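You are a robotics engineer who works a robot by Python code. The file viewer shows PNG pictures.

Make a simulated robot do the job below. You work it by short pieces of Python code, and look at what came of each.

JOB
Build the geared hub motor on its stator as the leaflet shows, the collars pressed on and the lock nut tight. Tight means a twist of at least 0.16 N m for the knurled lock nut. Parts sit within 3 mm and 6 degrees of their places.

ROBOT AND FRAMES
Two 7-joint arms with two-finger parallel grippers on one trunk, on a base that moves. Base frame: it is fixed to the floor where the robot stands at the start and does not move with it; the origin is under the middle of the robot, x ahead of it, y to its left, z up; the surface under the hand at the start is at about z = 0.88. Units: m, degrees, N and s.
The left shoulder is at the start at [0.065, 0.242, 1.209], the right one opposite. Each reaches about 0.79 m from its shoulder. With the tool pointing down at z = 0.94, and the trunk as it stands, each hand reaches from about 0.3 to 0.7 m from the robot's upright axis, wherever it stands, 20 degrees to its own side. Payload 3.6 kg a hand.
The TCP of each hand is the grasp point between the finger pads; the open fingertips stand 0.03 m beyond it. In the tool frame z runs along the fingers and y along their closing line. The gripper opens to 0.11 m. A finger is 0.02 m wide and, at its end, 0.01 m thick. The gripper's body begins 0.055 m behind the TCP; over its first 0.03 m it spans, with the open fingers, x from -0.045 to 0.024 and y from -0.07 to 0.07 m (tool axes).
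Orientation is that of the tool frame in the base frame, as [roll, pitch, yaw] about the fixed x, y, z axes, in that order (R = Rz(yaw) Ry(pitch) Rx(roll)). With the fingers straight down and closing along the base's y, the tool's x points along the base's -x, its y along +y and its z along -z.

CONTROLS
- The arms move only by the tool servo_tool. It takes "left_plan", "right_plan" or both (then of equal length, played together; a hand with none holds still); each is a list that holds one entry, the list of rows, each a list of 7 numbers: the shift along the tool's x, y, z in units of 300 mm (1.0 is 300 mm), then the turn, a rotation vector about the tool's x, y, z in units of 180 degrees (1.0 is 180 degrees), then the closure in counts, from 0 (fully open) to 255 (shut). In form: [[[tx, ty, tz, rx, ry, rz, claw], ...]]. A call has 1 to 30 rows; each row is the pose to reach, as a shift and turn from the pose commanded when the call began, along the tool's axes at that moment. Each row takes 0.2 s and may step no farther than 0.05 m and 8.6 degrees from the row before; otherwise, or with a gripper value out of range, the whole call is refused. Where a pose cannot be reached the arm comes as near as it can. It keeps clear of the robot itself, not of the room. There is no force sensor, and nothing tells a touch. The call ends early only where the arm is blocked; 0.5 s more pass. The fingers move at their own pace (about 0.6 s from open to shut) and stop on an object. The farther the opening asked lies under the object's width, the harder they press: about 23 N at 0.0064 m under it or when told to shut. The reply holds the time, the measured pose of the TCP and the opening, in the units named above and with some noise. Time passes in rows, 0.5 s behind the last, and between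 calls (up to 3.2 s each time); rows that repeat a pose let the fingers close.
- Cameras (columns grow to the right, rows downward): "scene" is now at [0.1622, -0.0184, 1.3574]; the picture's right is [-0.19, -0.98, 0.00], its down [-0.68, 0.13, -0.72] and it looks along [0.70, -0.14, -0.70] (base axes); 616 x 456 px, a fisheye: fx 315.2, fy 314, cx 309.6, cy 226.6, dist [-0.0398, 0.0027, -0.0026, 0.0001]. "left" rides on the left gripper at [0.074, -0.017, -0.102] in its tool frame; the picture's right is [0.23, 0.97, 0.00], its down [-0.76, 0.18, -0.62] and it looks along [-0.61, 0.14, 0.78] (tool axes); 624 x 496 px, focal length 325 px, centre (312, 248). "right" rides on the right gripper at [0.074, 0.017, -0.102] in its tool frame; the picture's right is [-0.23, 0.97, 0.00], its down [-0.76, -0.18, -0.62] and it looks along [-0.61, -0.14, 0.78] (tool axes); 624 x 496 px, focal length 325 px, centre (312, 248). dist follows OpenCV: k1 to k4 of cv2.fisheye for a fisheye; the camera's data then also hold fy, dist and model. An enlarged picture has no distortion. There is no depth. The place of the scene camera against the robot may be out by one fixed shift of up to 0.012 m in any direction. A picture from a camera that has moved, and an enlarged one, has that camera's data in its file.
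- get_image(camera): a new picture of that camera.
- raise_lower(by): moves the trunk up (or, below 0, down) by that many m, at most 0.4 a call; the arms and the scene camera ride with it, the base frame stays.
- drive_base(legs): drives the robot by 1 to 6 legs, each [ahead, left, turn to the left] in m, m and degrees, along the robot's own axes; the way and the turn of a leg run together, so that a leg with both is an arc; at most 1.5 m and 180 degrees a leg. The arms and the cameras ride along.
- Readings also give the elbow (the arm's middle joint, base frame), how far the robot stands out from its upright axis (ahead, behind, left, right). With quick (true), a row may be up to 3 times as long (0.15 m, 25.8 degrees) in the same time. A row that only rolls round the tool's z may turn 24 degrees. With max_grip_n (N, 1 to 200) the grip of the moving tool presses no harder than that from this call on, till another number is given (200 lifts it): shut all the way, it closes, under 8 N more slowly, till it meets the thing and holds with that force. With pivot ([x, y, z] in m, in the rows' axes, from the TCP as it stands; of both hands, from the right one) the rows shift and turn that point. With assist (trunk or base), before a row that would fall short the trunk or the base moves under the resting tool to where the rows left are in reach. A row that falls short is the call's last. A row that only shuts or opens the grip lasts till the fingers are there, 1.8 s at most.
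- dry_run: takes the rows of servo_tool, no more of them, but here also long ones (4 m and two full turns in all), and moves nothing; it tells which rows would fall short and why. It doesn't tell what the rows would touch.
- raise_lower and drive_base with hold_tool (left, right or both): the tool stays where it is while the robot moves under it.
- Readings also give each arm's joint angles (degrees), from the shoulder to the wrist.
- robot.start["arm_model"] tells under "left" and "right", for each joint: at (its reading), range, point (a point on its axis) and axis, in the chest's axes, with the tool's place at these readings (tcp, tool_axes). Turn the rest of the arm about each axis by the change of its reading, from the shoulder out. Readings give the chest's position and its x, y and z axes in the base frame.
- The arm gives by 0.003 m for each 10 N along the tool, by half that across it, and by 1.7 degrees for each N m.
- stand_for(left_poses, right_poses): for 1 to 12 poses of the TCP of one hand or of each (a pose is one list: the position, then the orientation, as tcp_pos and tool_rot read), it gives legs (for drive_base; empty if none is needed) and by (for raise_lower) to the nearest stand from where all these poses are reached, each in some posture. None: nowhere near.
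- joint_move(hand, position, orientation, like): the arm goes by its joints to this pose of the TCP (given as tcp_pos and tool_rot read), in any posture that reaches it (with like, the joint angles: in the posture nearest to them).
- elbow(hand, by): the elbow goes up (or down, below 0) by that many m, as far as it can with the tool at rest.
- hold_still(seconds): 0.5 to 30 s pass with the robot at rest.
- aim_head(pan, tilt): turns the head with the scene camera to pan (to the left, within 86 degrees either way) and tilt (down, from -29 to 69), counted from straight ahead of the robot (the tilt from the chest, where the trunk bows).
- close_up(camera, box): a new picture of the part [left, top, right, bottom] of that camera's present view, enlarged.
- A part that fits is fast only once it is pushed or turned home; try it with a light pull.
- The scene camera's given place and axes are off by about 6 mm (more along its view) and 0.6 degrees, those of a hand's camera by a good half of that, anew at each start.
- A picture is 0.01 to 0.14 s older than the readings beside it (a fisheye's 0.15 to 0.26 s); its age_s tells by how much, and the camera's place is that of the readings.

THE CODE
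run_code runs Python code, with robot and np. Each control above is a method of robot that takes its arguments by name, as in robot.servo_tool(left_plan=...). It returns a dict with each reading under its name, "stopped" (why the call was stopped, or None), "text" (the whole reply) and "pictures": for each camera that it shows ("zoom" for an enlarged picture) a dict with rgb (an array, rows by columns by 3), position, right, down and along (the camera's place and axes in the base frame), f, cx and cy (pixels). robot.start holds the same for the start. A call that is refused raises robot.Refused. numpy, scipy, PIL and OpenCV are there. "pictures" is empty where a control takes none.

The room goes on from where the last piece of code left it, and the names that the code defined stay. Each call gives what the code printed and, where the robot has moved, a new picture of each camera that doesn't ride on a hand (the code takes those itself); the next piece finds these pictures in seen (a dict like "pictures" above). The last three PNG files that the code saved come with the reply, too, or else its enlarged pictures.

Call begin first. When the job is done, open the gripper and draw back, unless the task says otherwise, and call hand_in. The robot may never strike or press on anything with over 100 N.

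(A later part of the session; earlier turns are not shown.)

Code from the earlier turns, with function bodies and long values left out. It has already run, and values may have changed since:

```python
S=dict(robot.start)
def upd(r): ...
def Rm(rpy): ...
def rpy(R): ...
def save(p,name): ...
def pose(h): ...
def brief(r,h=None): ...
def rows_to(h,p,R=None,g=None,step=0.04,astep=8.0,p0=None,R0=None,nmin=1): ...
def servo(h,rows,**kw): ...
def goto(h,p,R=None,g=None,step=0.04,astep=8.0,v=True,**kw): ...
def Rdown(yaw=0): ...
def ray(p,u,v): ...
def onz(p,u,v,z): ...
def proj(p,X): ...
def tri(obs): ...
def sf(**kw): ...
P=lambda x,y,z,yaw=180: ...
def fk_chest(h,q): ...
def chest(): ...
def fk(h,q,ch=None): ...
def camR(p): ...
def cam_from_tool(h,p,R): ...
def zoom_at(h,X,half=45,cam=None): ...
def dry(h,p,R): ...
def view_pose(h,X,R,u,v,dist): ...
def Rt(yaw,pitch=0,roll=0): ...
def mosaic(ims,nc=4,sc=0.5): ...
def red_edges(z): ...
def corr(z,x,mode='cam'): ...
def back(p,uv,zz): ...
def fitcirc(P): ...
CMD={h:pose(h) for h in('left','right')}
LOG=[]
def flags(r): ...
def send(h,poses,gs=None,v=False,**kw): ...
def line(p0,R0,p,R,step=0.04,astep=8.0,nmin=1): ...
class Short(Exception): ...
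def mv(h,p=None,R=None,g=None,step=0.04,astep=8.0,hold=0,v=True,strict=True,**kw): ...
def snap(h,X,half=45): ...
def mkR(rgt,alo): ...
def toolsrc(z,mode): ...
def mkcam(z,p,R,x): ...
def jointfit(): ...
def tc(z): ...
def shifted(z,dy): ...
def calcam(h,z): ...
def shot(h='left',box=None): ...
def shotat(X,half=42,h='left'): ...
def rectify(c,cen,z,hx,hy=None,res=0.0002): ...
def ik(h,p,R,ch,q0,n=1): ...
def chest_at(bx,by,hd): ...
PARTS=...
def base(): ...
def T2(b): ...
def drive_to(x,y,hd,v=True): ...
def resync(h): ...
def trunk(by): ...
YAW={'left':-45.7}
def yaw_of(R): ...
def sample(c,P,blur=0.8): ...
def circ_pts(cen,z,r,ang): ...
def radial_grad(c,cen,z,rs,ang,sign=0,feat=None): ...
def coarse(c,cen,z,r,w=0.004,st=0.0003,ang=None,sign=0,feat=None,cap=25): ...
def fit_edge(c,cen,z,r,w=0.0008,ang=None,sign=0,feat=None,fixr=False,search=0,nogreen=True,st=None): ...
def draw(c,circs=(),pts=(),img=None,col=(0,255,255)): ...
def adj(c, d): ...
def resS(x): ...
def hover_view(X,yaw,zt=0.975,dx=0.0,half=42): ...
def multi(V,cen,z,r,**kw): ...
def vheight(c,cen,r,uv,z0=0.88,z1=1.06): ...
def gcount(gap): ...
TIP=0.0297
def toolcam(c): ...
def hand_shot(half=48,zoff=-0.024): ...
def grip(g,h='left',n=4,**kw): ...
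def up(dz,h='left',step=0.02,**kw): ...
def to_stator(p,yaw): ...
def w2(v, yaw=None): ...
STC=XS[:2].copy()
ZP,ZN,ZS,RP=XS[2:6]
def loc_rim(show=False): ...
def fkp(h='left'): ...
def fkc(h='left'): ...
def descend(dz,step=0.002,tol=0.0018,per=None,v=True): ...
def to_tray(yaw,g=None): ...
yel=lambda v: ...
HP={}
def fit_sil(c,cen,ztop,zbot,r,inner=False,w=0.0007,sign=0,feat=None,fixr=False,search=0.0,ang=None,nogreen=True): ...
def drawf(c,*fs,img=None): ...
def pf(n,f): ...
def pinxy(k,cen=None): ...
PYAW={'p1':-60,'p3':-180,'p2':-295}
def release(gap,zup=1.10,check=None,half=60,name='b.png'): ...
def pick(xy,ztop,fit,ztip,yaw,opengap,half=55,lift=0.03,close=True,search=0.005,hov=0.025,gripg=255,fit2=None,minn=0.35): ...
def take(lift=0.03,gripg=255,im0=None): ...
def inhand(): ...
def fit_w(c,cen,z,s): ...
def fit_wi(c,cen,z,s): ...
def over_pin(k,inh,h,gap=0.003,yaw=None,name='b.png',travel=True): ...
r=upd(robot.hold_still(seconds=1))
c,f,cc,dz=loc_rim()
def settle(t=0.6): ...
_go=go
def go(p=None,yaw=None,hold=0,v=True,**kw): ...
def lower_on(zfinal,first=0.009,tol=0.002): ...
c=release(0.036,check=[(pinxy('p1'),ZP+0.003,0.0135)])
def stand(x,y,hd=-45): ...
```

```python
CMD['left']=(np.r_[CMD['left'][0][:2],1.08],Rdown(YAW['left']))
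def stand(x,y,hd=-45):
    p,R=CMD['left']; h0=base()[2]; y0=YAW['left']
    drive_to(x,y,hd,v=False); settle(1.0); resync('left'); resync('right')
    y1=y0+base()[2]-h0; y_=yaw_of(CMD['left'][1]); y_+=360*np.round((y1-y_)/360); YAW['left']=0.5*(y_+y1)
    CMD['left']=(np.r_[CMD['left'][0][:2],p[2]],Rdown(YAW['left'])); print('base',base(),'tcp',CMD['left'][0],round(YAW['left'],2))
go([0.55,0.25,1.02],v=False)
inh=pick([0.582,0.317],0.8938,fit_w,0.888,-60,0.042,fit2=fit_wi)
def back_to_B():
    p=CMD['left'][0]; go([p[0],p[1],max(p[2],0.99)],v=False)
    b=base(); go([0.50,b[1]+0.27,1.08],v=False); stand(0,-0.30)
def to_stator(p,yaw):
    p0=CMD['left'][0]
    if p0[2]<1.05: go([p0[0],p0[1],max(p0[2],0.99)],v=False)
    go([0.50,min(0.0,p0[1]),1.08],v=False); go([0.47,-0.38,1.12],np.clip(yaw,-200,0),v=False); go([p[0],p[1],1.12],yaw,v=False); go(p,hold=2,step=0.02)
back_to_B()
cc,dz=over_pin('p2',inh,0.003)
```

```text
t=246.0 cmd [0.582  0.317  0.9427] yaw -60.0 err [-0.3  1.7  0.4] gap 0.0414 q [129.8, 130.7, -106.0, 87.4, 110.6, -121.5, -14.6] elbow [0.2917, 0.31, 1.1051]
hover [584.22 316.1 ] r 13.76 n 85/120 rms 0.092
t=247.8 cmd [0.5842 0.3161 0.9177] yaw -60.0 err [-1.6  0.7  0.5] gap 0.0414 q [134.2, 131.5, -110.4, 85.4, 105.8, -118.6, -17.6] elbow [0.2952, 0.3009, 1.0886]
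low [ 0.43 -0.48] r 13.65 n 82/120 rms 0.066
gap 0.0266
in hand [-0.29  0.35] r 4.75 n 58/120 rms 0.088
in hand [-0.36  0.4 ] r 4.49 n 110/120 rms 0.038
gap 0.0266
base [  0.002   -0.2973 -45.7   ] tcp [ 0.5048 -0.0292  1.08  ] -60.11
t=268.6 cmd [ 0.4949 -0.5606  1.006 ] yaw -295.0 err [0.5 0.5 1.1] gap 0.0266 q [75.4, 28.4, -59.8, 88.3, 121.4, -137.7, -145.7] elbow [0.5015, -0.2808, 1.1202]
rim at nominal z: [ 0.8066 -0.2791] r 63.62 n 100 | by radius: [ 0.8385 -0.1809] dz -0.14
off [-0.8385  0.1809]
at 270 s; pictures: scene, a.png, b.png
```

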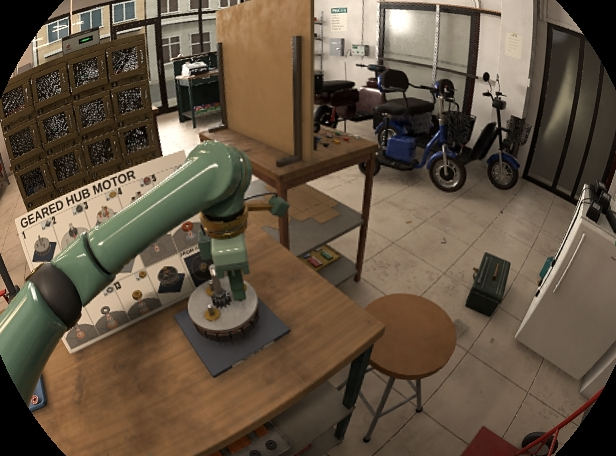

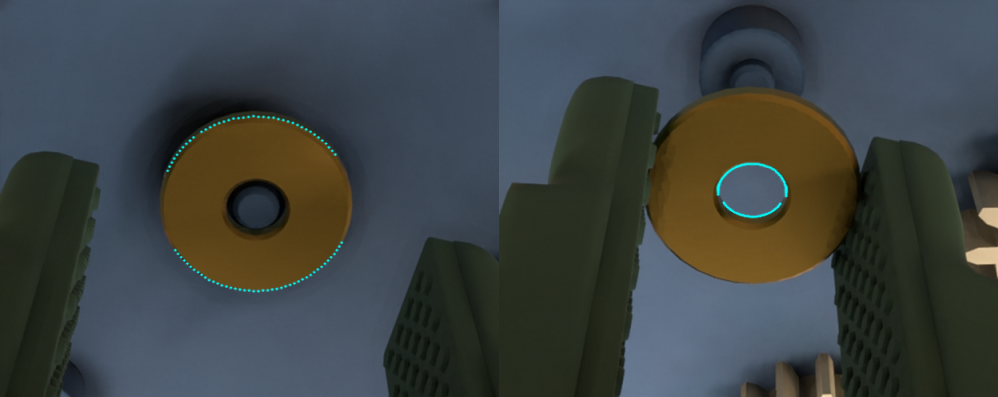

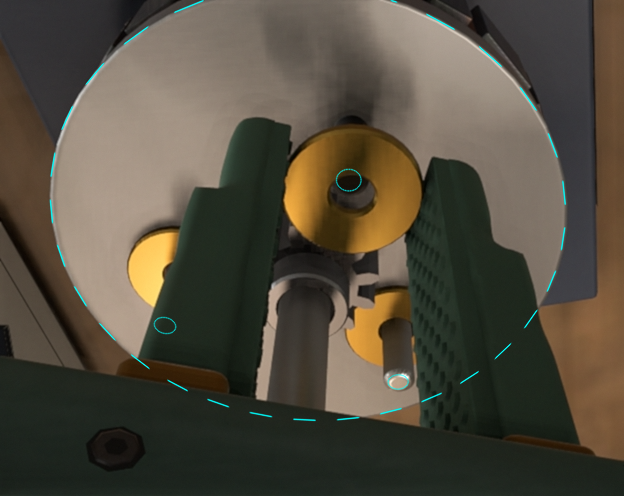

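```python
lower_on(0.9872)
c=release(0.036,check=[(pinxy('p2',cc),ZP+0.003,0.0135)],name='b.png')
import shutil; shutil.copy('a.png','c.png')
STC=STC+np.array([0.0005,-0.0001])
def to_tray(yaw,g=None):
    p0=CMD['left'][0]
    if p0[2]<1.09: go([p0[0],p0[1],1.10],v=False)
    go([0.47,-0.38,1.12],np.clip(YAW['left'],-150,0),v=False,g=g); go([0.50,0.0,1.06],yaw,v=False)
to_tray(-60)
redf=lambda v:(v[...,0]-0.5*(v[...,1]+v[...,2]))/(v.mean(-1)+20)*60
def fit_b(c,cen,z,s): return fit_edge(c,cen,z,0.0092,search=s,sign=-1,feat=redf,w=0.0006)
def pf(n,f): print(n,(f['c']*1000).round(2),'r',round(f['r']*1000,3),f"n {f['n']}/{f['N']} rms {f['rms']:.3f}")
pick([0.5605,0.0987],0.895,fit_b,0.8875,-60,0.036,half=45,close=False)
c=toolcam(hand_shot(45,HP['zrel'])); f=fit_b(c,[0,0],HP['zrel'],0.002); pf('now',f)
save(draw(c,[(f['c'],HP['zrel']-0.0005,0.011),(f['c'],HP['zrel']-0.0095,0.011)]),'a.png')
```

```text
STALL [(3.0, [0.4, 0.4, -0.1]), (6.0, [1.0, -0.1, 1.2]), (9.0, [1.6, 0.4, 2.7])]
Traceback (most recent call last):
  File "code50", line 2, in <module>
    lower_on(0.9872)
    ~~~~~~~~^^^^^^^^
  File "code48", line 15, in lower_on
    if not ok: raise Exception('stall')
               ^^^^^^^^^^^^^^^^^^^^^^^^
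Exception: stall
at 274 s; pictures: scene, a.png
```

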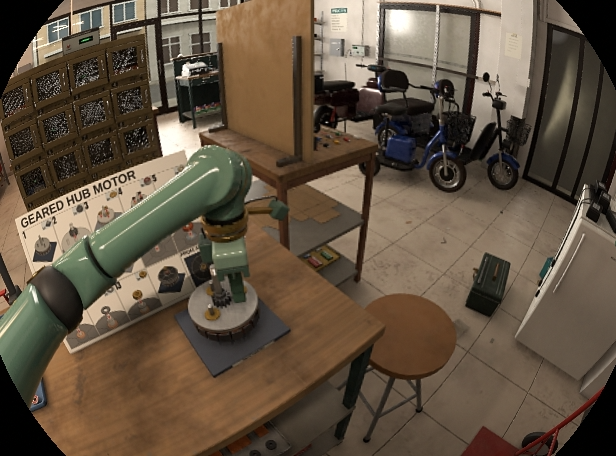

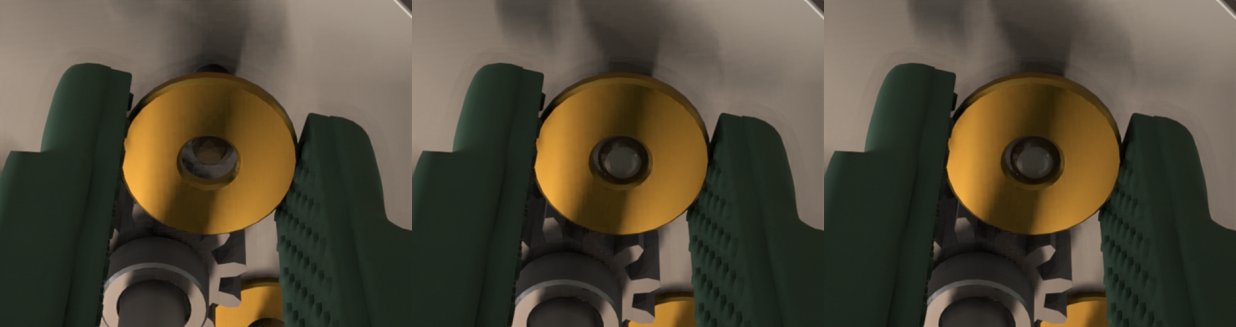

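```python
for l in LOG[-5:]: print(l[1][0],l[2][0],l[3],(chest()[1]@fk_chest('left',l[3])[0]))
print(fkc(),S['chest axes'][2])
for i in range(3):
    settle(0.5); print(fkc(),S['left_tcp_pos'],S['left_tool_rot'],S['chest axes'][2])
save(hand_shot(45),'a.png')
save(robot.close_up(camera='scene',box=[185,255,265,335])['pictures']['zoom'],'b.png')
```

```text
[ 0.4949 -0.5606  1.006 ] [ 0.4953 -0.5602  1.007 ] [75.3, 28.3, -59.8, 88.2, 121.3, -137.6, -145.8] [ 0.4591 -0.23   -0.2068]
[ 0.4958 -0.5608  1.006 ] [ 0.4952 -0.5615  1.0068] [75.4, 28.2, -59.8, 88.0, 121.3, -137.7, -145.9] [ 0.4597 -0.2305 -0.2063]
[ 0.4958 -0.5608  1.003 ] [ 0.4955 -0.5614  1.0035] [74.9, 28.2, -59.6, 88.0, 120.7, -137.5, -146.2] [ 0.4601 -0.2301 -0.2094]
[ 0.4958 -0.5608  1.    ] [ 0.4962 -0.5619  1.0021] [74.6, 28.1, -59.4, 87.8, 120.3, -137.3, -146.6] [ 0.4604 -0.2305 -0.2112]
[ 0.4958 -0.5608  0.997 ] [ 0.4957 -0.5607  1.0012] [74.4, 28.0, -59.4, 87.7, 119.9, -137.2, -146.8] [ 0.4606 -0.2308 -0.213 ]
[ 0.4612 -0.23   -0.213 ] [0.0864, -0.0882, 0.9924]
[ 0.4609 -0.23   -0.213 ] [0.4958, -0.5606, 1.0011] [-179.9, 0.0, -115.1] [0.0864, -0.0882, 0.9924]
[ 0.4609 -0.23   -0.213 ] [0.4958, -0.5606, 1.0011] [-179.9, 0.0, -115.1] [0.0864, -0.0882, 0.9924]
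[ 0.4609 -0.23   -0.213 ] [0.4958, -0.5606, 1.0011] [-179.9, 0.0, -115.1] [0.0864, -0.0882, 0.9924]
at 275 s; pictures: scene, a.png, b.png
```

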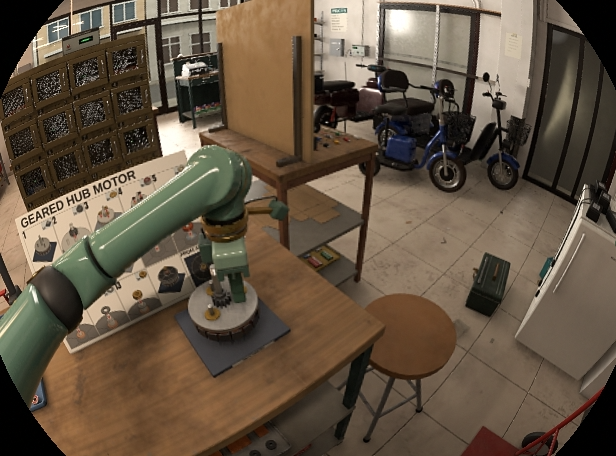

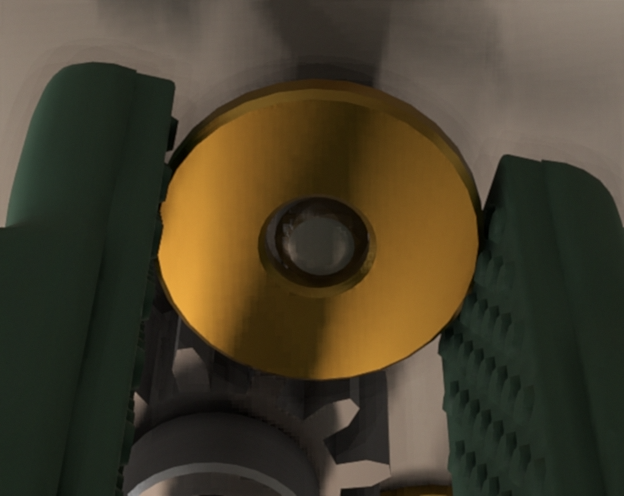

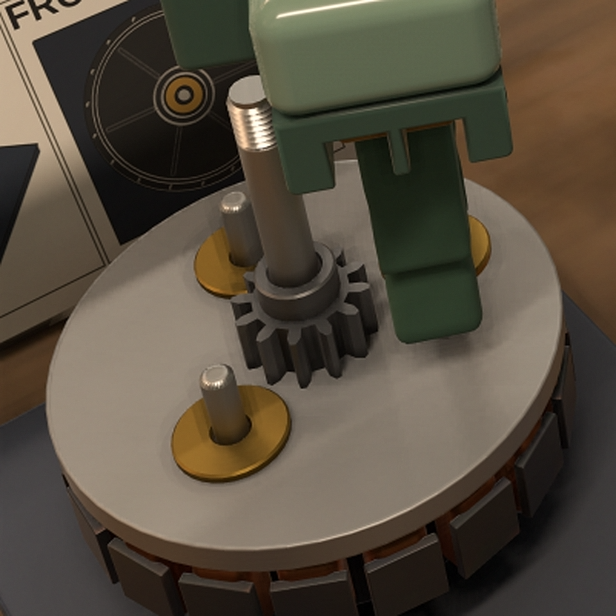

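```python
ca=hand_shot(30,HP['zrel'])
go(np.r_[CMD['left'][0][:2],1.0015],hold=1,step=0.003); cb=hand_shot(30,HP['zrel'])
c,f,cc,dz=loc_rim(); print('off',w2((CMD['left'][0][:2]+w2(inh)-pinxy('p2',cc)),-YAW['left'])*1000)
t=toolcam(cb); zr=HP['zrel']
fh=fit_edge(t,[0,0],zr,0.005,search=0.0015,w=0.0004); pf('hole',fh)
save(draw(toolcam(ca),[(fh['c'],zr,0.005),(fh['c'],ZN-1.0008,0.0025,(255,0,255))]),'a.png'); save(draw(t,[(fh['c'],zr,0.005),(fh['c'],ZN+dz-1.0015,0.0025,(255,0,255)),(fh['c'],ZN+dz-1.0015-0.0015,0.004,(255,0,255))]),'b.png')
```

```text
t=276.6 cmd [ 0.4958 -0.5608  1.0015] yaw -295.0 err [-1.2 -1.2  1.5] gap 0.0266 q [74.8, 28.0, -59.6, 87.7, 120.4, -137.3, -146.5] elbow [0.5005, -0.2822, 1.1175]
rim at nominal z: [0.7913 0.772 ] r 63.50 n 98 | by radius: [0.8894 1.0686] dz -0.45
off [-1.154  -0.4819]
hole [-0.24  0.39] r 5.04 n 68/90 rms 0.022
at 277 s; pictures: scene, a.png, b.png
```

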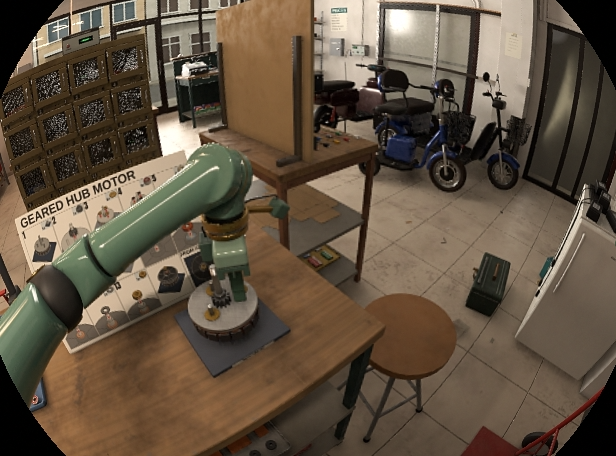

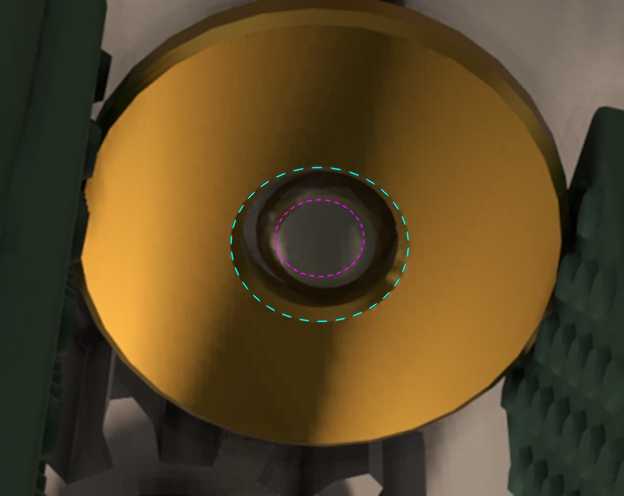

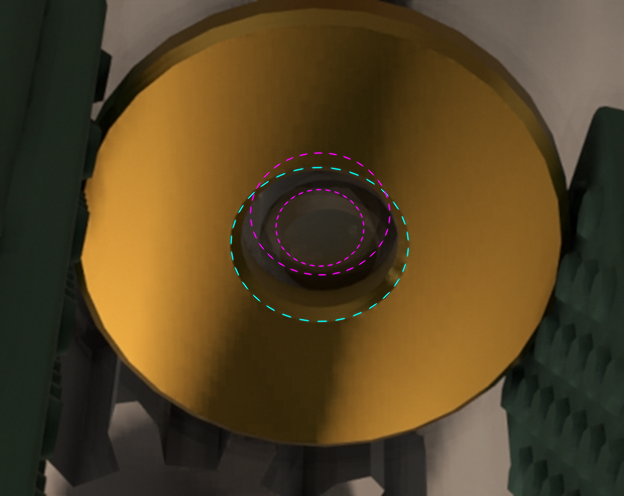

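```python
go(CMD['left'][0]+np.r_[w2([0.0008,0.0005]),0],hold=1)
lower_on(0.9872,first=0.006)
c=release(0.036,check=[(pinxy('p2',cc),ZP+0.003,0.0135)],name='b.png')
```

```text
t=277.7 cmd [ 0.4957 -0.5599  1.0015] yaw -295.0 err [ 0.2 -0.5  0.5] gap 0.0266 q [74.7, 28.2, -59.5, 88.0, 120.3, -137.2, -146.5] elbow [0.5013, -0.2788, 1.1167]
lag [(3.0, [-0.4, 0.2, 1.7]), (6.0, [-0.2, 0.8, -1.2])]
lag [(5.0, [0.7, 0.4, 0.8]), (np.float64(8.3), [0.5, 0.3, 0.9])]
gap 0.0357
at 286 s; pictures: scene, a.png, b.png
```

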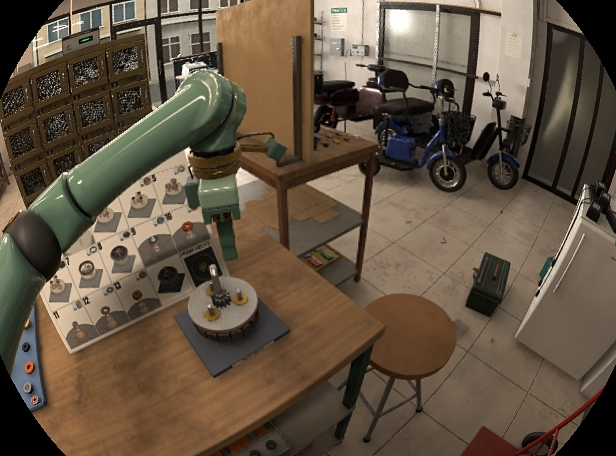

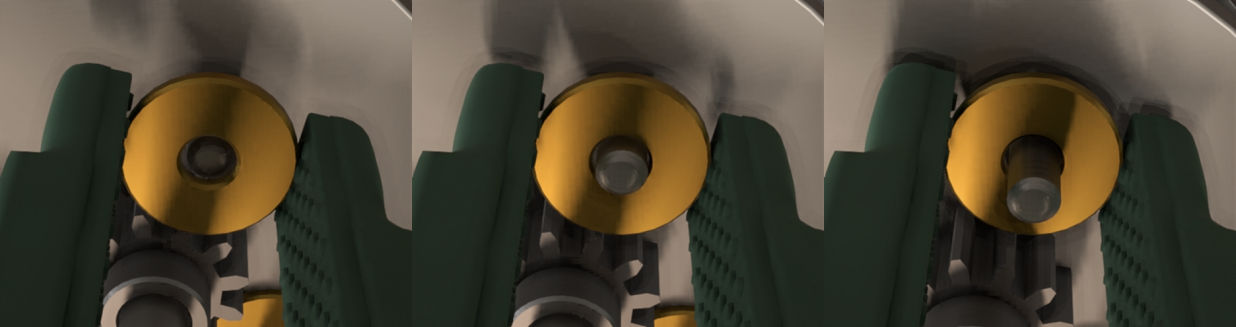

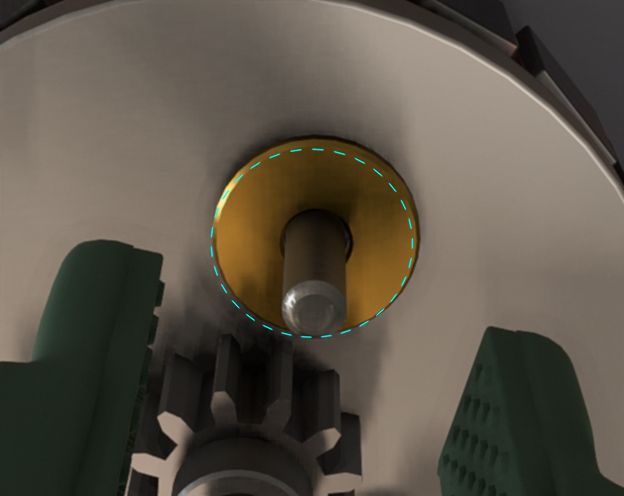

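```python
import shutil
STC=STC+np.array([0.0007,0.0003])
def to_tray(yaw,g=None):
    p0=CMD['left'][0]
    if p0[2]<1.09: go([p0[0],p0[1],1.10],v=False)
    go([0.47,-0.38,1.12],np.clip(YAW['left'],-150,0),v=False,g=g); go([0.50,0.0,1.06],yaw,v=False)
to_tray(-60)
redf=lambda v:(v[...,0]-0.5*(v[...,1]+v[...,2]))/(v.mean(-1)+20)*60
def fit_b(c,cen,z,s): return fit_edge(c,cen,z,0.0092,search=s,sign=-1,feat=redf,w=0.0006)
def pf(n,f): print(n,(f['c']*1000).round(2),'r',round(f['r']*1000,3),f"n {f['n']}/{f['N']} rms {f['rms']:.3f}")
pick([0.5605,0.0987],0.895,fit_b,0.888,-60,0.036,half=45,close=False)
c=toolcam(hand_shot(45,HP['zrel'])); f=fit_b(c,[0,0],HP['zrel'],0.002); pf('now',f)
save(draw(c,[(f['c'],HP['zrel']-0.0005,0.011),(f['c'],HP['zrel']-0.0095,0.011),(f['c'],HP['zrel'],0.0047)]),'a.png')
```

```text
t=296.2 cmd [0.5605 0.0987 0.9427] yaw -60.0 err [ 0.8 -0.2  2.2] gap 0.0357 q [135.4, 136.7, -105.3, 96.6, 112.5, -132.0, -5.8] elbow [0.279, 0.1018, 1.0747]
hover [559.17  99.76] r 9.161 n 90/90 rms 0.026
t=298.2 cmd [0.5592 0.0998 0.9177] yaw -60.0 err [-0.1 -1.6  9.2] gap 0.0354 q [136.4, 137.5, -108.3, 95.2, 108.5, -127.9, -9.3] elbow [0.2787, 0.0988, 1.0666]
low [-3.23 -0.31] r 9.096 n 28/90 rms 0.113
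now [-1.9  -0.99] r 8.989 n 24/90 rms 0.115
at 299 s; pictures: scene, a.png
```

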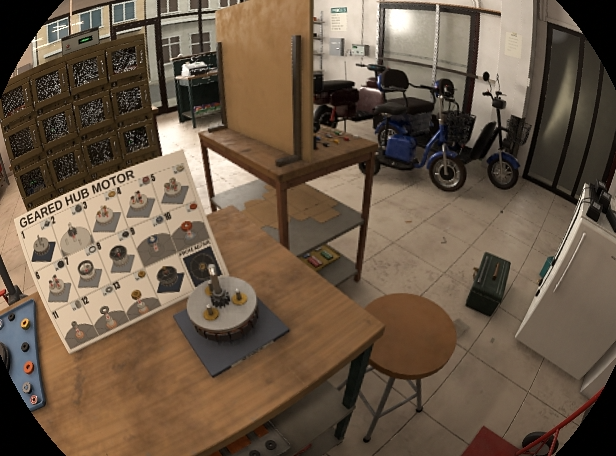

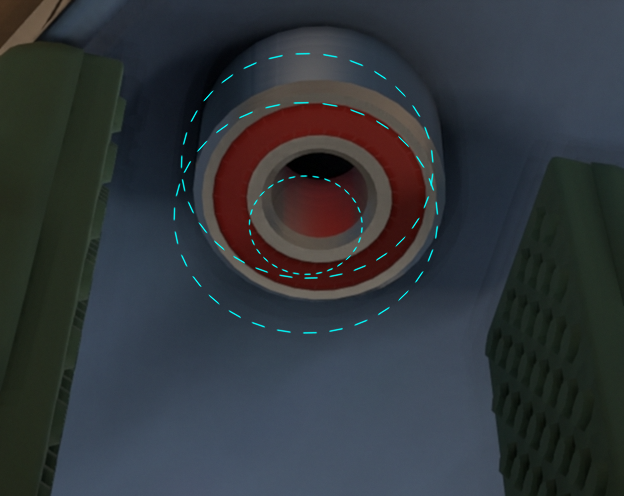

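```python
go(np.r_[CMD['left'][0][:2],0.95],step=0.015,hold=1)
go([0.55,0.10,0.99],0,hold=1)
c=shot(box=[130,30,450,285]); save(c,'a.png')
save(rectify(c,(0.56,0.10),0.895,0.06,0.10,0.0003),'b.png')
```

```text
t=300.9 cmd [0.5571 0.1023 0.95  ] yaw -60.0 err [-0.  -1.2  1.3] gap 0.0357 q [130.7, 136.3, -104.0, 97.2, 113.6, -128.6, -6.9] elbow [0.2728, 0.1078, 1.0928]
t=303.5 cmd [0.55 0.1  0.99] yaw 0.0 err [ 0.2 -0.7  0.7] gap 0.0357 q [113.1, 134.3, -96.9, 100.5, 120.0, -119.1, 52.3] elbow [0.261, 0.1308, 1.1551]
at 303 s; pictures: scene, a.png, b.png
```

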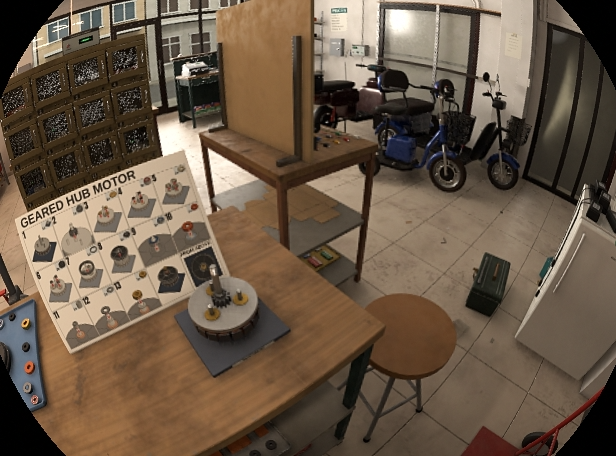

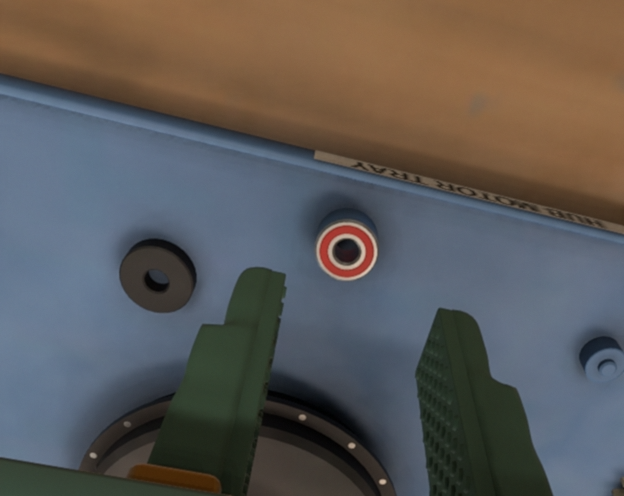

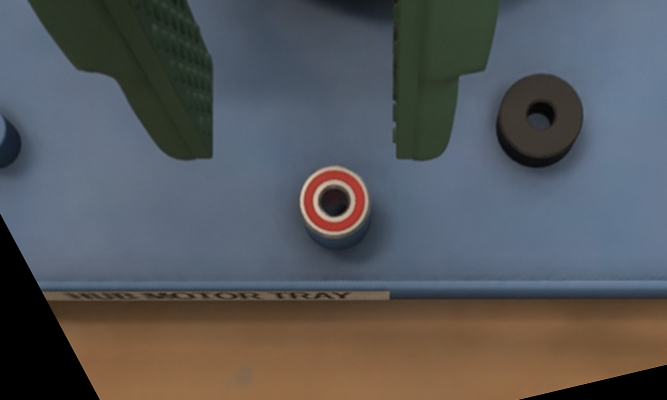

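```python
RAD=dict(planetA=0.0215,bluebrg=0.016,collarA=0.013,nut=0.015,collarB=0.013,seal=0.016,cover=0.075,ring=0.065,brgC=0.011,sleeve=0.010,planetB=0.0215,planetC=0.0215,washer=0.015,brgA=0.011,collarC=0.013,brgB=0.011,wA=0.009,wB=0.009,wC=0.009)
PARTS.pop('sun',None)
TR=[0.536,0.873,-0.088,0.363]
def clearance(name,xy,yaw,gap):
    pts=[]
    for s in(-1,1):
        for a in np.linspace(-0.0105,0.0105,7):
            for b in(gap/2,gap/2+0.006,gap/2+0.0115): pts.append(np.array(xy)+w2([a,s*b],yaw))
    P=np.array(pts); d={'rim':min((P[:,0]-TR[0]).min(),(TR[1]-P[:,0]).min(),(P[:,1]-TR[2]).min(),(TR[3]-P[:,1]).min())}
    for k,v in PARTS.items():
        if k!=name: d[k]=np.linalg.norm(P-v,axis=1).min()-RAD[k]
    k=min(d,key=d.get); return round(float(d[k]*1000),1),k
for k in PARTS:
    if k not in('cover','ring','wA','wB','wC'): print(k,[(y,)+clearance(k,PARTS[k],y,2*RAD[k]+0.01) for y in(0,-30,-60,-90,-120,-150)])
def pick(name,ztop,fit,ztip,yaw,opengap,half=55,lift=0.03,close=True,search=0.005,hov=0.025,gripg=255,fit2=None,minn=0.35,minclear=2.0):
    xy=np.array(PARTS[name],float); zt=ztip+TIP; p0=CMD['left'][0]
    go(np.r_[xy,max(zt+hov,min(p0[2],0.99))],yaw,g=gcount(opengap),v=False)
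    go(np.r_[xy,zt+hov],hold=2)
    c=shotat([*xy,ztop],half); f=fit(c,xy,ztop,search); pf('hover',f); im0=drawf(c,f)
    cl_=clearance(name,f['c'],yaw,opengap); print('clear',cl_)
    if f['n']<minn*f['N'] or cl_[0]<minclear: save(im0,'a.png'); raise Exception('poor fit or no room')
    go(np.r_[f['c'],zt+0.012],step=0.008,hold=1,v=False)
    if not descend(0.012,0.004,tol=0.0025): up(0.02); raise Exception('stall')
    c=toolcam(hand_shot(half,ztop-zt)); f=fit(c,[0,0],ztop-zt,0.0025); pf('low',f); im1=drawf(c,f)
    if f['n']<minn*f['N']: save(im1,'a.png'); raise Exception('poor fit')
    if abs(f['c'][1]-0.0003)>0.0005 or abs(f['c'][0])>0.001:
        go(CMD['left'][0]+np.r_[w2(f['c']-[0,0.0003]),0],hold=2,v=False)
    HP.update(zrel=ztop-zt,fit=fit2 or fit,half=half,pickxy=CMD['left'][0][:2].copy(),name=name)
    if not close: save(mosaic([im0,im1],2,1),'a.png'); return
    return take(lift,gripg,im0)
PARTS['brgB']=(0.5597,0.0995)
pick('brgB',0.895,fit_b,0.888,0,0.034,half=45,close=False)
c=toolcam(hand_shot(45,HP['zrel'])); f=fit_b(c,[0,0],HP['zrel'],0.002); pf('now',f)
save(draw(c,[(f['c'],HP['zrel']-0.0005,0.011),(f['c'],HP['zrel']-0.0095,0.011),(f['c'],HP['zrel'],0.0047)]),'a.png')
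```

```text
planetA [(0, 29.5, 'ring'), (-30, 18.9, 'rim'), (-60, 8.8, 'rim'), (-90, 9.0, 'rim'), (-120, 8.8, 'rim'), (-150, 18.9, 'rim')]
bluebrg [(0, 6.6, 'collarA'), (-30, 2.7, 'rim'), (-60, -5.4, 'rim'), (-90, -4.5, 'rim'), (-120, -5.4, 'rim'), (-150, 2.7, 'rim')]
collarA [(0, 6.5, 'bluebrg'), (-30, -0.8, 'rim'), (-60, -7.8, 'rim'), (-90, -6.5, 'rim'), (-120, -7.8, 'rim'), (-150, -0.8, 'rim')]
nut [(0, -2.5, 'rim'), (-30, -3.5, 'rim'), (-60, 4.2, 'rim'), (-90, 18.5, 'rim'), (-120, 4.2, 'rim'), (-150, -3.5, 'rim')]
collarB [(0, 8.5, 'rim'), (-30, 7.2, 'rim'), (-60, 14.2, 'rim'), (-90, 22.5, 'seal'), (-120, 14.2, 'rim'), (-150, 7.2, 'rim')]
seal [(0, -2.5, 'rim'), (-30, -3.4, 'rim'), (-60, 4.7, 'rim'), (-90, 9.5, 'washer'), (-120, 4.7, 'rim'), (-150, -3.4, 'rim')]
brgC [(0, -11.5, 'rim'), (-30, -13.1, 'rim'), (-60, -6.8, 'rim'), (-90, 5.5, 'rim'), (-120, -6.8, 'rim'), (-150, -13.1, 'rim')]
sleeve [(0, 15.0, 'ring'), (-30, 4.8, 'ring'), (-60, 4.1, 'ring'), (-90, 3.1, 'ring'), (-120, 8.2, 'ring'), (-150, 15.4, 'planetB')]
planetB [(0, 5.5, 'planetC'), (-30, 8.7, 'planetC'), (-60, 20.1, 'wB'), (-90, 13.9, 'sleeve'), (-120, 14.1, 'sleeve'), (-150, 6.0, 'planetC')]
planetC [(0, -10.0, 'rim'), (-30, -10.2, 'rim'), (-60, -0.1, 'rim'), (-90, 11.1, 'brgC'), (-120, -0.1, 'rim'), (-150, -10.2, 'rim')]
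washer [(0, 6.5, 'rim'), (-30, 2.8, 'brgA'), (-60, -0.6, 'brgA'), (-90, -1.1, 'brgA'), (-120, 8.5, 'seal'), (-150, 5.5, 'rim')]
brgA [(0, -7.5, 'rim'), (-30, -9.1, 'rim'), (-60, -14.1, 'rim'), (-90, -12.5, 'rim'), (-120, -14.1, 'rim'), (-150, -9.1, 'rim')]
collarC [(0, 26.7, 'brgB'), (-30, 23.8, 'cover'), (-60, 18.2, 'rim'), (-90, 19.5, 'rim'), (-120, 18.2, 'rim'), (-150, 25.2, 'rim')]
brgB [(0, 14.5, 'rim'), (-30, 2.2, 'rim'), (-60, -4.1, 'rim'), (-90, -2.5, 'rim'), (-120, -4.1, 'rim'), (-150, 2.2, 'rim')]
t=305.7 cmd [0.5597 0.0995 0.9427] yaw 0.0 err [ 1.2 -1.3  0.7] gap 0.0335 q [121.3, 134.0, -106.6, 96.5, 111.0, -113.8, 47.5] elbow [0.2727, 0.1213, 1.1263]
hover [558.35 100.18] r 9.179 n 90/90 rms 0.026
clear (11.8, 'rim')
lag [(4.0, [0.1, -0.6, 0.1]), (8.0, [-0.6, -0.2, 0.1]), (12.0, [-0.2, -0.5, 0.8])]
low [ 0.44 -0.42] r 9.137 n 90/90 rms 0.029
now [ 0.47 -0.44] r 9.142 n 90/90 rms 0.028
at 312 s; pictures: scene, a.png
```

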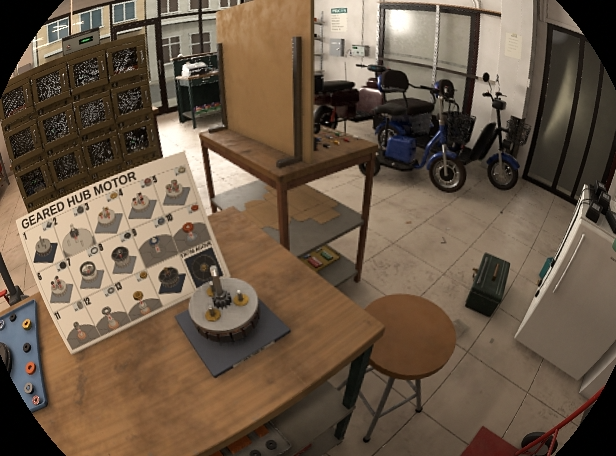

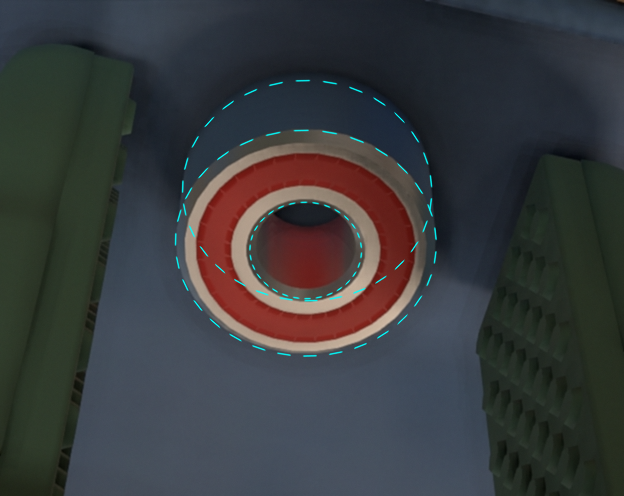

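```python
inh=take()
def by_radius(c,f,r0):
    zc=c['position'][2]; z=zc-(zc-f['z'])*r0/f['r']; k=(zc-z)/(zc-f['z']); return c['position'][:2]+(f['c']-c['position'][:2])*k,z
c,f=inhand(); inh,zr=by_radius(c,f,0.00918); print(inh*1000,zr,HP['zrel']); HP['zrel']=zr
def part_world(c,inh,zrel): return c['cmd'][0]+c['Rtool']@Rdown(0).T@np.array([inh[0],inh[1],zrel])
def centre(target,inh,zb,tol=0.0003,n=5,loc=None,gain=0.9):
    """closed loop: bring the part's lower face over target(cc)"""
    for i in range(n):
        c,f,cc,dz=(loc or loc_rim)(); off=part_world(c,inh,zb)[:2]-target(cc); print('   off(tool)',(w2(off,-YAW['left'])*1000).round(2))
        if f['n']<25 or np.linalg.norm(off)>0.004: save(drawf(c,f),'b.png'); raise Exception('check')
        if np.linalg.norm(off)<tol: break
        go(CMD['left'][0]-np.r_[off*gain,0],hold=1,v=False)
    return c,f,cc,dz
def over_pin(k,inh,h,gap=0.002,yaw=None,name='b.png',travel=True):
    yaw=PYAW[k] if yaw is None else yaw; zb=HP['zrel']-h
    p=np.r_[pinxy(k)-w2(inh,yaw),ZN+gap-zb]
    if travel: to_stator(p+[0,0,0.004],yaw); go(p,step=0.002,hold=1,v=False)
    c,f,cc,dz=centre(lambda cc:pinxy(k,cc),inh,zb)
    save(draw(c,[(f['c'],f['z'],f['r'])]+[(pinxy(q,cc),ZN+dz,0.0025) for q in PYAW]),name)
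    return cc,dz
cc,dz=over_pin('p1',inh,0.011)
```

```text
gap 0.021
in hand [0.59 0.18] r 9.157 n 90/90 rms 0.025
in hand [0.59 0.18] r 9.157 n 90/90 rms 0.026
gap 0.021
in hand [0.59 0.18] r 9.158 n 90/90 rms 0.026
[0.7709 0.2203] -0.023011368490985035 -0.022699999999999942
t=324.0 cmd [ 0.4943 -0.5015  1.0161] yaw -60.0 err [ 0.  -0.4  0.3] gap 0.021 q [81.6, 41.9, -70.4, 101.5, 125.0, -126.3, 86.8] elbow [0.5241, -0.2177, 1.1585]
rim at nominal z: [-0.3051 -0.1075] r 63.82 n 93 | by radius: [-0.4606  0.0584] dz 0.36
   off(tool) [0.29 0.45]
rim at nominal z: [-0.7648 -0.1026] r 63.84 n 89 | by radius: [-0.9287  0.0799] dz 0.42
   off(tool) [0.28 0.44]
rim at nominal z: [-0.3634  0.7012] r 63.62 n 87 | by radius: [-0.295   0.5952] dz -0.15
   off(tool) [ 0.15 -0.77]
rim at nominal z: [0.1757 1.1318] r 63.64 n 90 | by radius: [0.2221 1.0504] dz -0.09
   off(tool) [ 0.15 -0.75]
rim at nominal z: [-0.0657  0.8474] r 63.86 n 89 | by radius: [-0.265   1.0688] dz 0.46
   off(tool) [0.27 0.32]
at 331 s; pictures: scene, a.png, b.png
```

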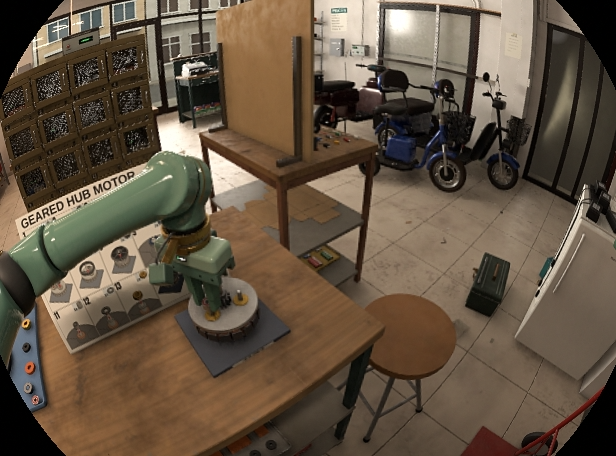

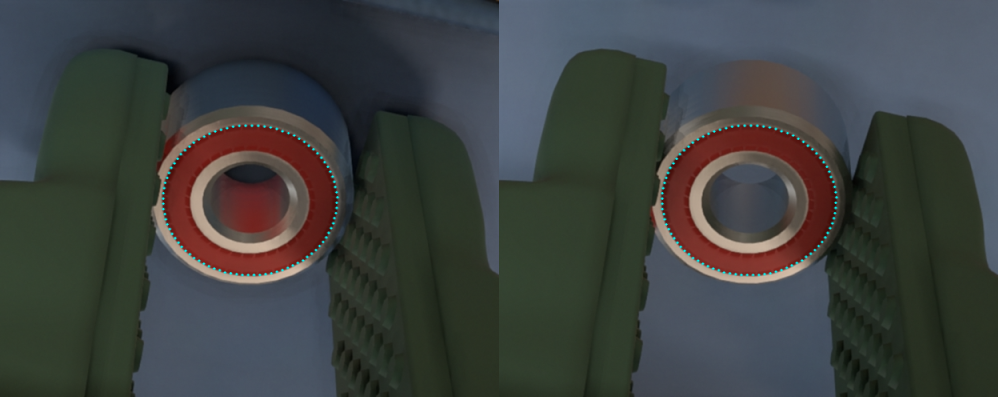

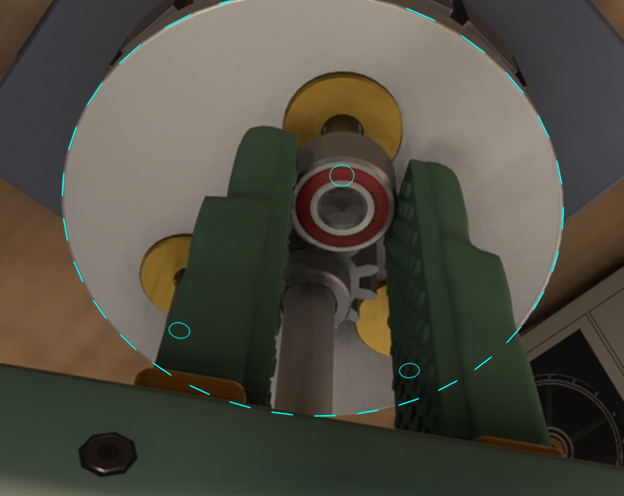

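```python
def hop(p,dz=0.004,yaw=None):
    p=np.array(p,float); R=CMD['left'][1] if yaw is None else Rdown(yaw)
    send('left',[(p+[0,0,dz],R),(p+[0,0,dz],R),(p,R),(p,R)]); settle(0.5)
    if yaw is not None: YAW['left']=yaw
zb=HP['zrel']-0.011; p0=CMD['left'][0].copy()
for d in([0,0],[0,0.0003],[0,0.0006],[0,-0.0003],[0.0003,0],[-0.0003,0],[0,0]):
    hop(p0+np.r_[w2(d),0]); c,f,cc,dz=loc_rim(); off=part_world(c,inh,zb)[:2]-pinxy('p1',cc); print(d,'   off(tool)',(w2(off,-YAW['left'])*1000).round(2))
```

```text
rim at nominal z: [-0.2039  0.8319] r 63.88 n 89 | by radius: [-0.4229  1.0756] dz 0.52
[0, 0]    off(tool) [0.11 0.16]
rim at nominal z: [-0.3716  0.2241] r 63.82 n 90 | by radius: [-0.5315  0.3837] dz 0.36
[0, 0.0003]    off(tool) [-0.43  0.91]
rim at nominal z: [0.4102 0.2653] r 63.86 n 92 | by radius: [0.215  0.4986] dz 0.48
[0, 0.0006]    off(tool) [-0.7  0.5]
rim at nominal z: [-0.1605  1.0186] r 63.82 n 87 | by radius: [-0.3065  1.1636] dz 0.35
[0, -0.0003]    off(tool) [ 0.13 -0.26]
rim at nominal z: [ 0.0818 -0.0382] r 63.82 n 91 | by radius: [-0.0757  0.1281] dz 0.37
[0.0003, 0]    off(tool) [-0.57  0.35]
rim at nominal z: [0.1566 0.3671] r 63.60 n 87 | by radius: [0.2531 0.1826] dz -0.21
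[-0.0003, 0]    off(tool) [-1.3   0.03]
rim at nominal z: [-0.2181  0.6424] r 63.68 n 89 | by radius: [-0.2229  0.6075] dz 0.00
[0, 0]    off(tool) [-0.39  0.22]
at 341 s; pictures: scene, 511_zoom.png, 514_zoom.png, 517_zoom.png
```

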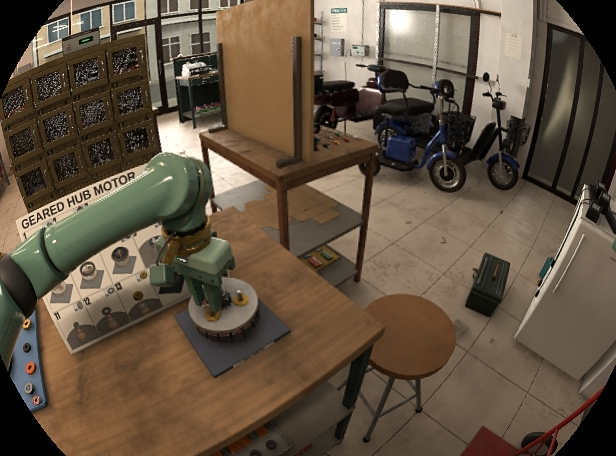

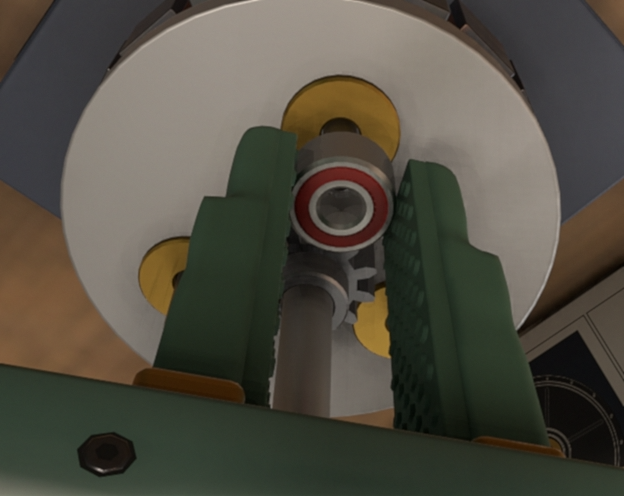

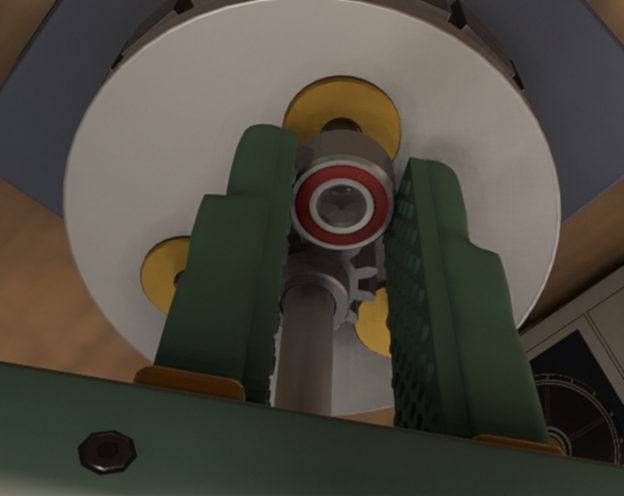

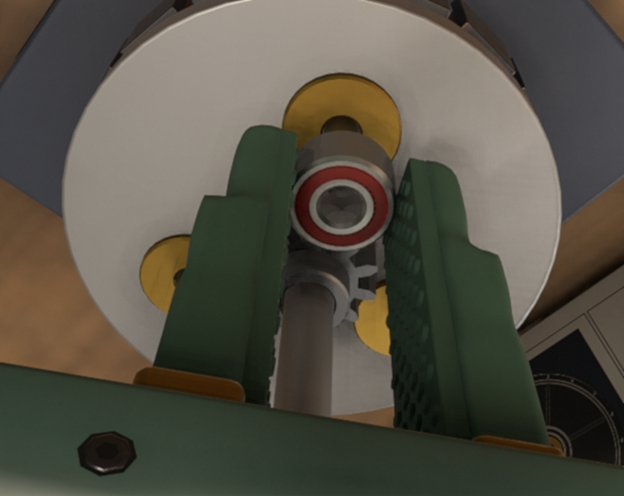

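```python
def wiggle(r=0.001,n=8,turns=1,dyaw=0):
    p,R=CMD['left']; y=YAW['left']
    send('left',[(p+[r*np.cos(a),r*np.sin(a),0],Rdown(y+dyaw*np.sin(2*a))) for a in np.arange(n*turns)*2*np.pi/n]+[(p,R)]); settle(0.5)
def insert(zfinal,step=0.002,nfine=4,coarse=0.005,tol=0.0022,radii=(0.001,0.0015),dyaw=0,pics=True):
    p0=CMD['left'][0].copy(); f0=fkc(); e0=0.0006; log=[]; i=0; ims=[]
    if pics: ims.append(hand_shot(HP['half'],HP['zrel']))
    def lag(): 
        z=CMD['left'][0][2]; return 0.6*(fkc()[2]-f0[2]+p0[2]-z)+0.4*(pose('left')[0][2]-z-e0)
    ok=True
    while CMD['left'][0][2]>zfinal+1e-5 and ok:
        z=max(zfinal,CMD['left'][0][2]-(step if i<nfine else coarse)); i+=1
        go([p0[0],p0[1],z],step=0.003,hold=1,v=False); l=lag(); log.append((round(float(p0[2]-z)*1000,1),round(float(l)*1000,1)))
        for r_ in radii:
            if l>tol: wiggle(r_,dyaw=dyaw); l=lag(); log.append(('wig',round(float(l)*1000,1)))
        if l>tol: ok=False
        if pics and i==nfine: ims.append(hand_shot(HP['half'],HP['zrel']))
    print('insert',ok,log)
    if pics: ims.append(hand_shot(HP['half'],HP['zrel'])); save(mosaic(ims,len(ims),0.66),'a.png')
    return ok
hop(p0+np.r_[w2([0.00045,-0.0002]),0])
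ok=insert(ZP+0.003+0.0008-zb)
c,f=inhand()
```

```text
insert True [(2.0, -0.6), (4.0, -0.7), (6.0, 0.5), (8.0, -0.8), (13.0, 0.2), (18.0, 0.1), (20.7, -0.1)]
in hand [0.83 0.24] r 9.184 n 90/90 rms 0.028
at 352 s; pictures: scene, a.png
```

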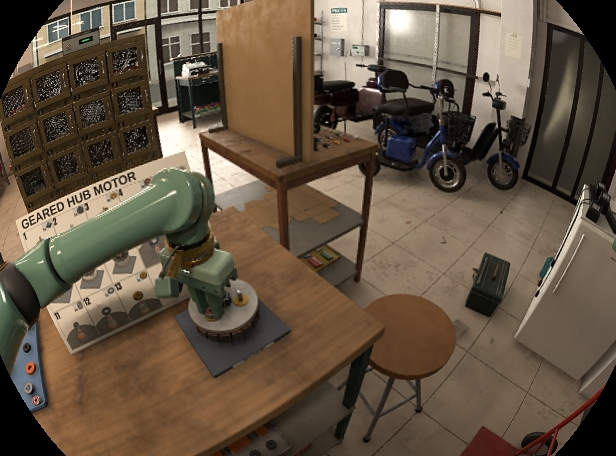

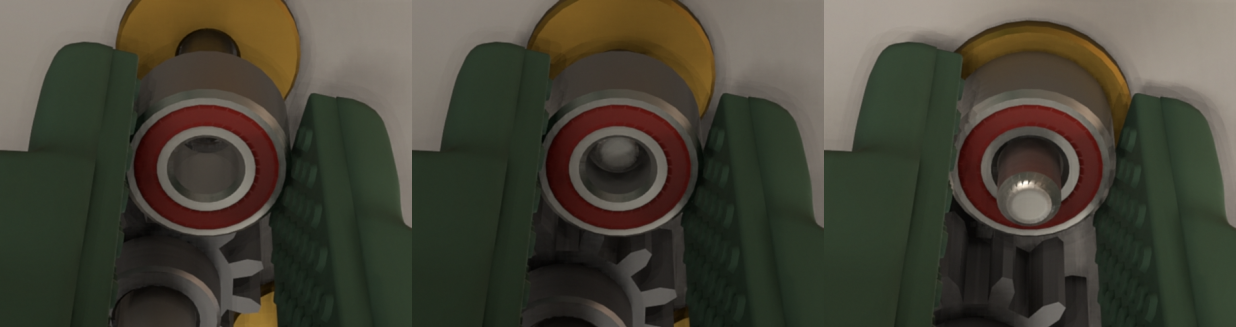

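```python
c=release(0.030,check=[(pinxy('p1'),ZP+0.014,0.0092)])
f=fit_b(c,pinxy('p1'),ZP+0.014,0.003); pf('seat',f); print(by_radius(c,f,0.00918)[1]-ZP)
PARTS.pop('brgB')
to_tray(-45)
X=np.array([0.551,-0.068,0.895])
V=[]
for yw in(-45,-135,-225):
    go(np.r_[X[:2],0.96]+Rdown(yw)[:,0]*-0.02,yw,g=0,hold=1); V.append(shotat(X,75))
    f=fit_b(V[-1],X,0.895,0.004); pf('brgA',f); print(by_radius(V[-1],f,0.00918))
save(mosaic(V,3,0.66),'a.png'); save(np.hstack([rectify(c,X,0.895,0.03,0.03,0.00015) for c in V]),'c.png')
```

```text
gap 0.03
seat [ 494.84 -501.67] r 9.174 n 90/90 rms 0.037
0.01389025599113225
t=360.9 cmd [ 0.5651 -0.0821  0.96  ] yaw -45.0 err [-0.9 -1.2  0.7] gap 0.1101 q [119.9, 119.1, -114.7, 117.4, 114.6, -111.2, 37.2] elbow [0.3454, 0.1065, 1.1527]
brgA [550.18 -64.47] r 9.127 n 90/90 rms 0.041
(array([ 0.5505, -0.0646]), np.float64(0.8939973091166793))
t=364.4 cmd [ 0.5369 -0.0821  0.96  ] yaw -135.0 err [ 0.7 -1.   1. ] gap 0.1101 q [131.4, 126.9, -119.3, 123.8, 116.6, -125.1, -44.8] elbow [0.3188, 0.1044, 1.1072]
brgA [549.6 -64.7] r 9.067 n 90/90 rms 0.046
(array([ 0.5492, -0.0653]), np.float64(0.8928402198214888))
t=367.7 cmd [ 0.5369 -0.0539  0.96  ] yaw -225.0 err [ 0.4 -0.8  1.7] gap 0.1101 q [136.7, 132.4, -118.1, 121.5, 119.4, -134.5, -136.5] elbow [0.2991, 0.0961, 1.0831]
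brgA [549.61 -64.2 ] r 9.027 n 90/90 rms 0.047
(array([ 0.5487, -0.0637]), np.float64(0.892083698130897))
at 368 s; pictures: scene, b.png, a.png, c.png
```

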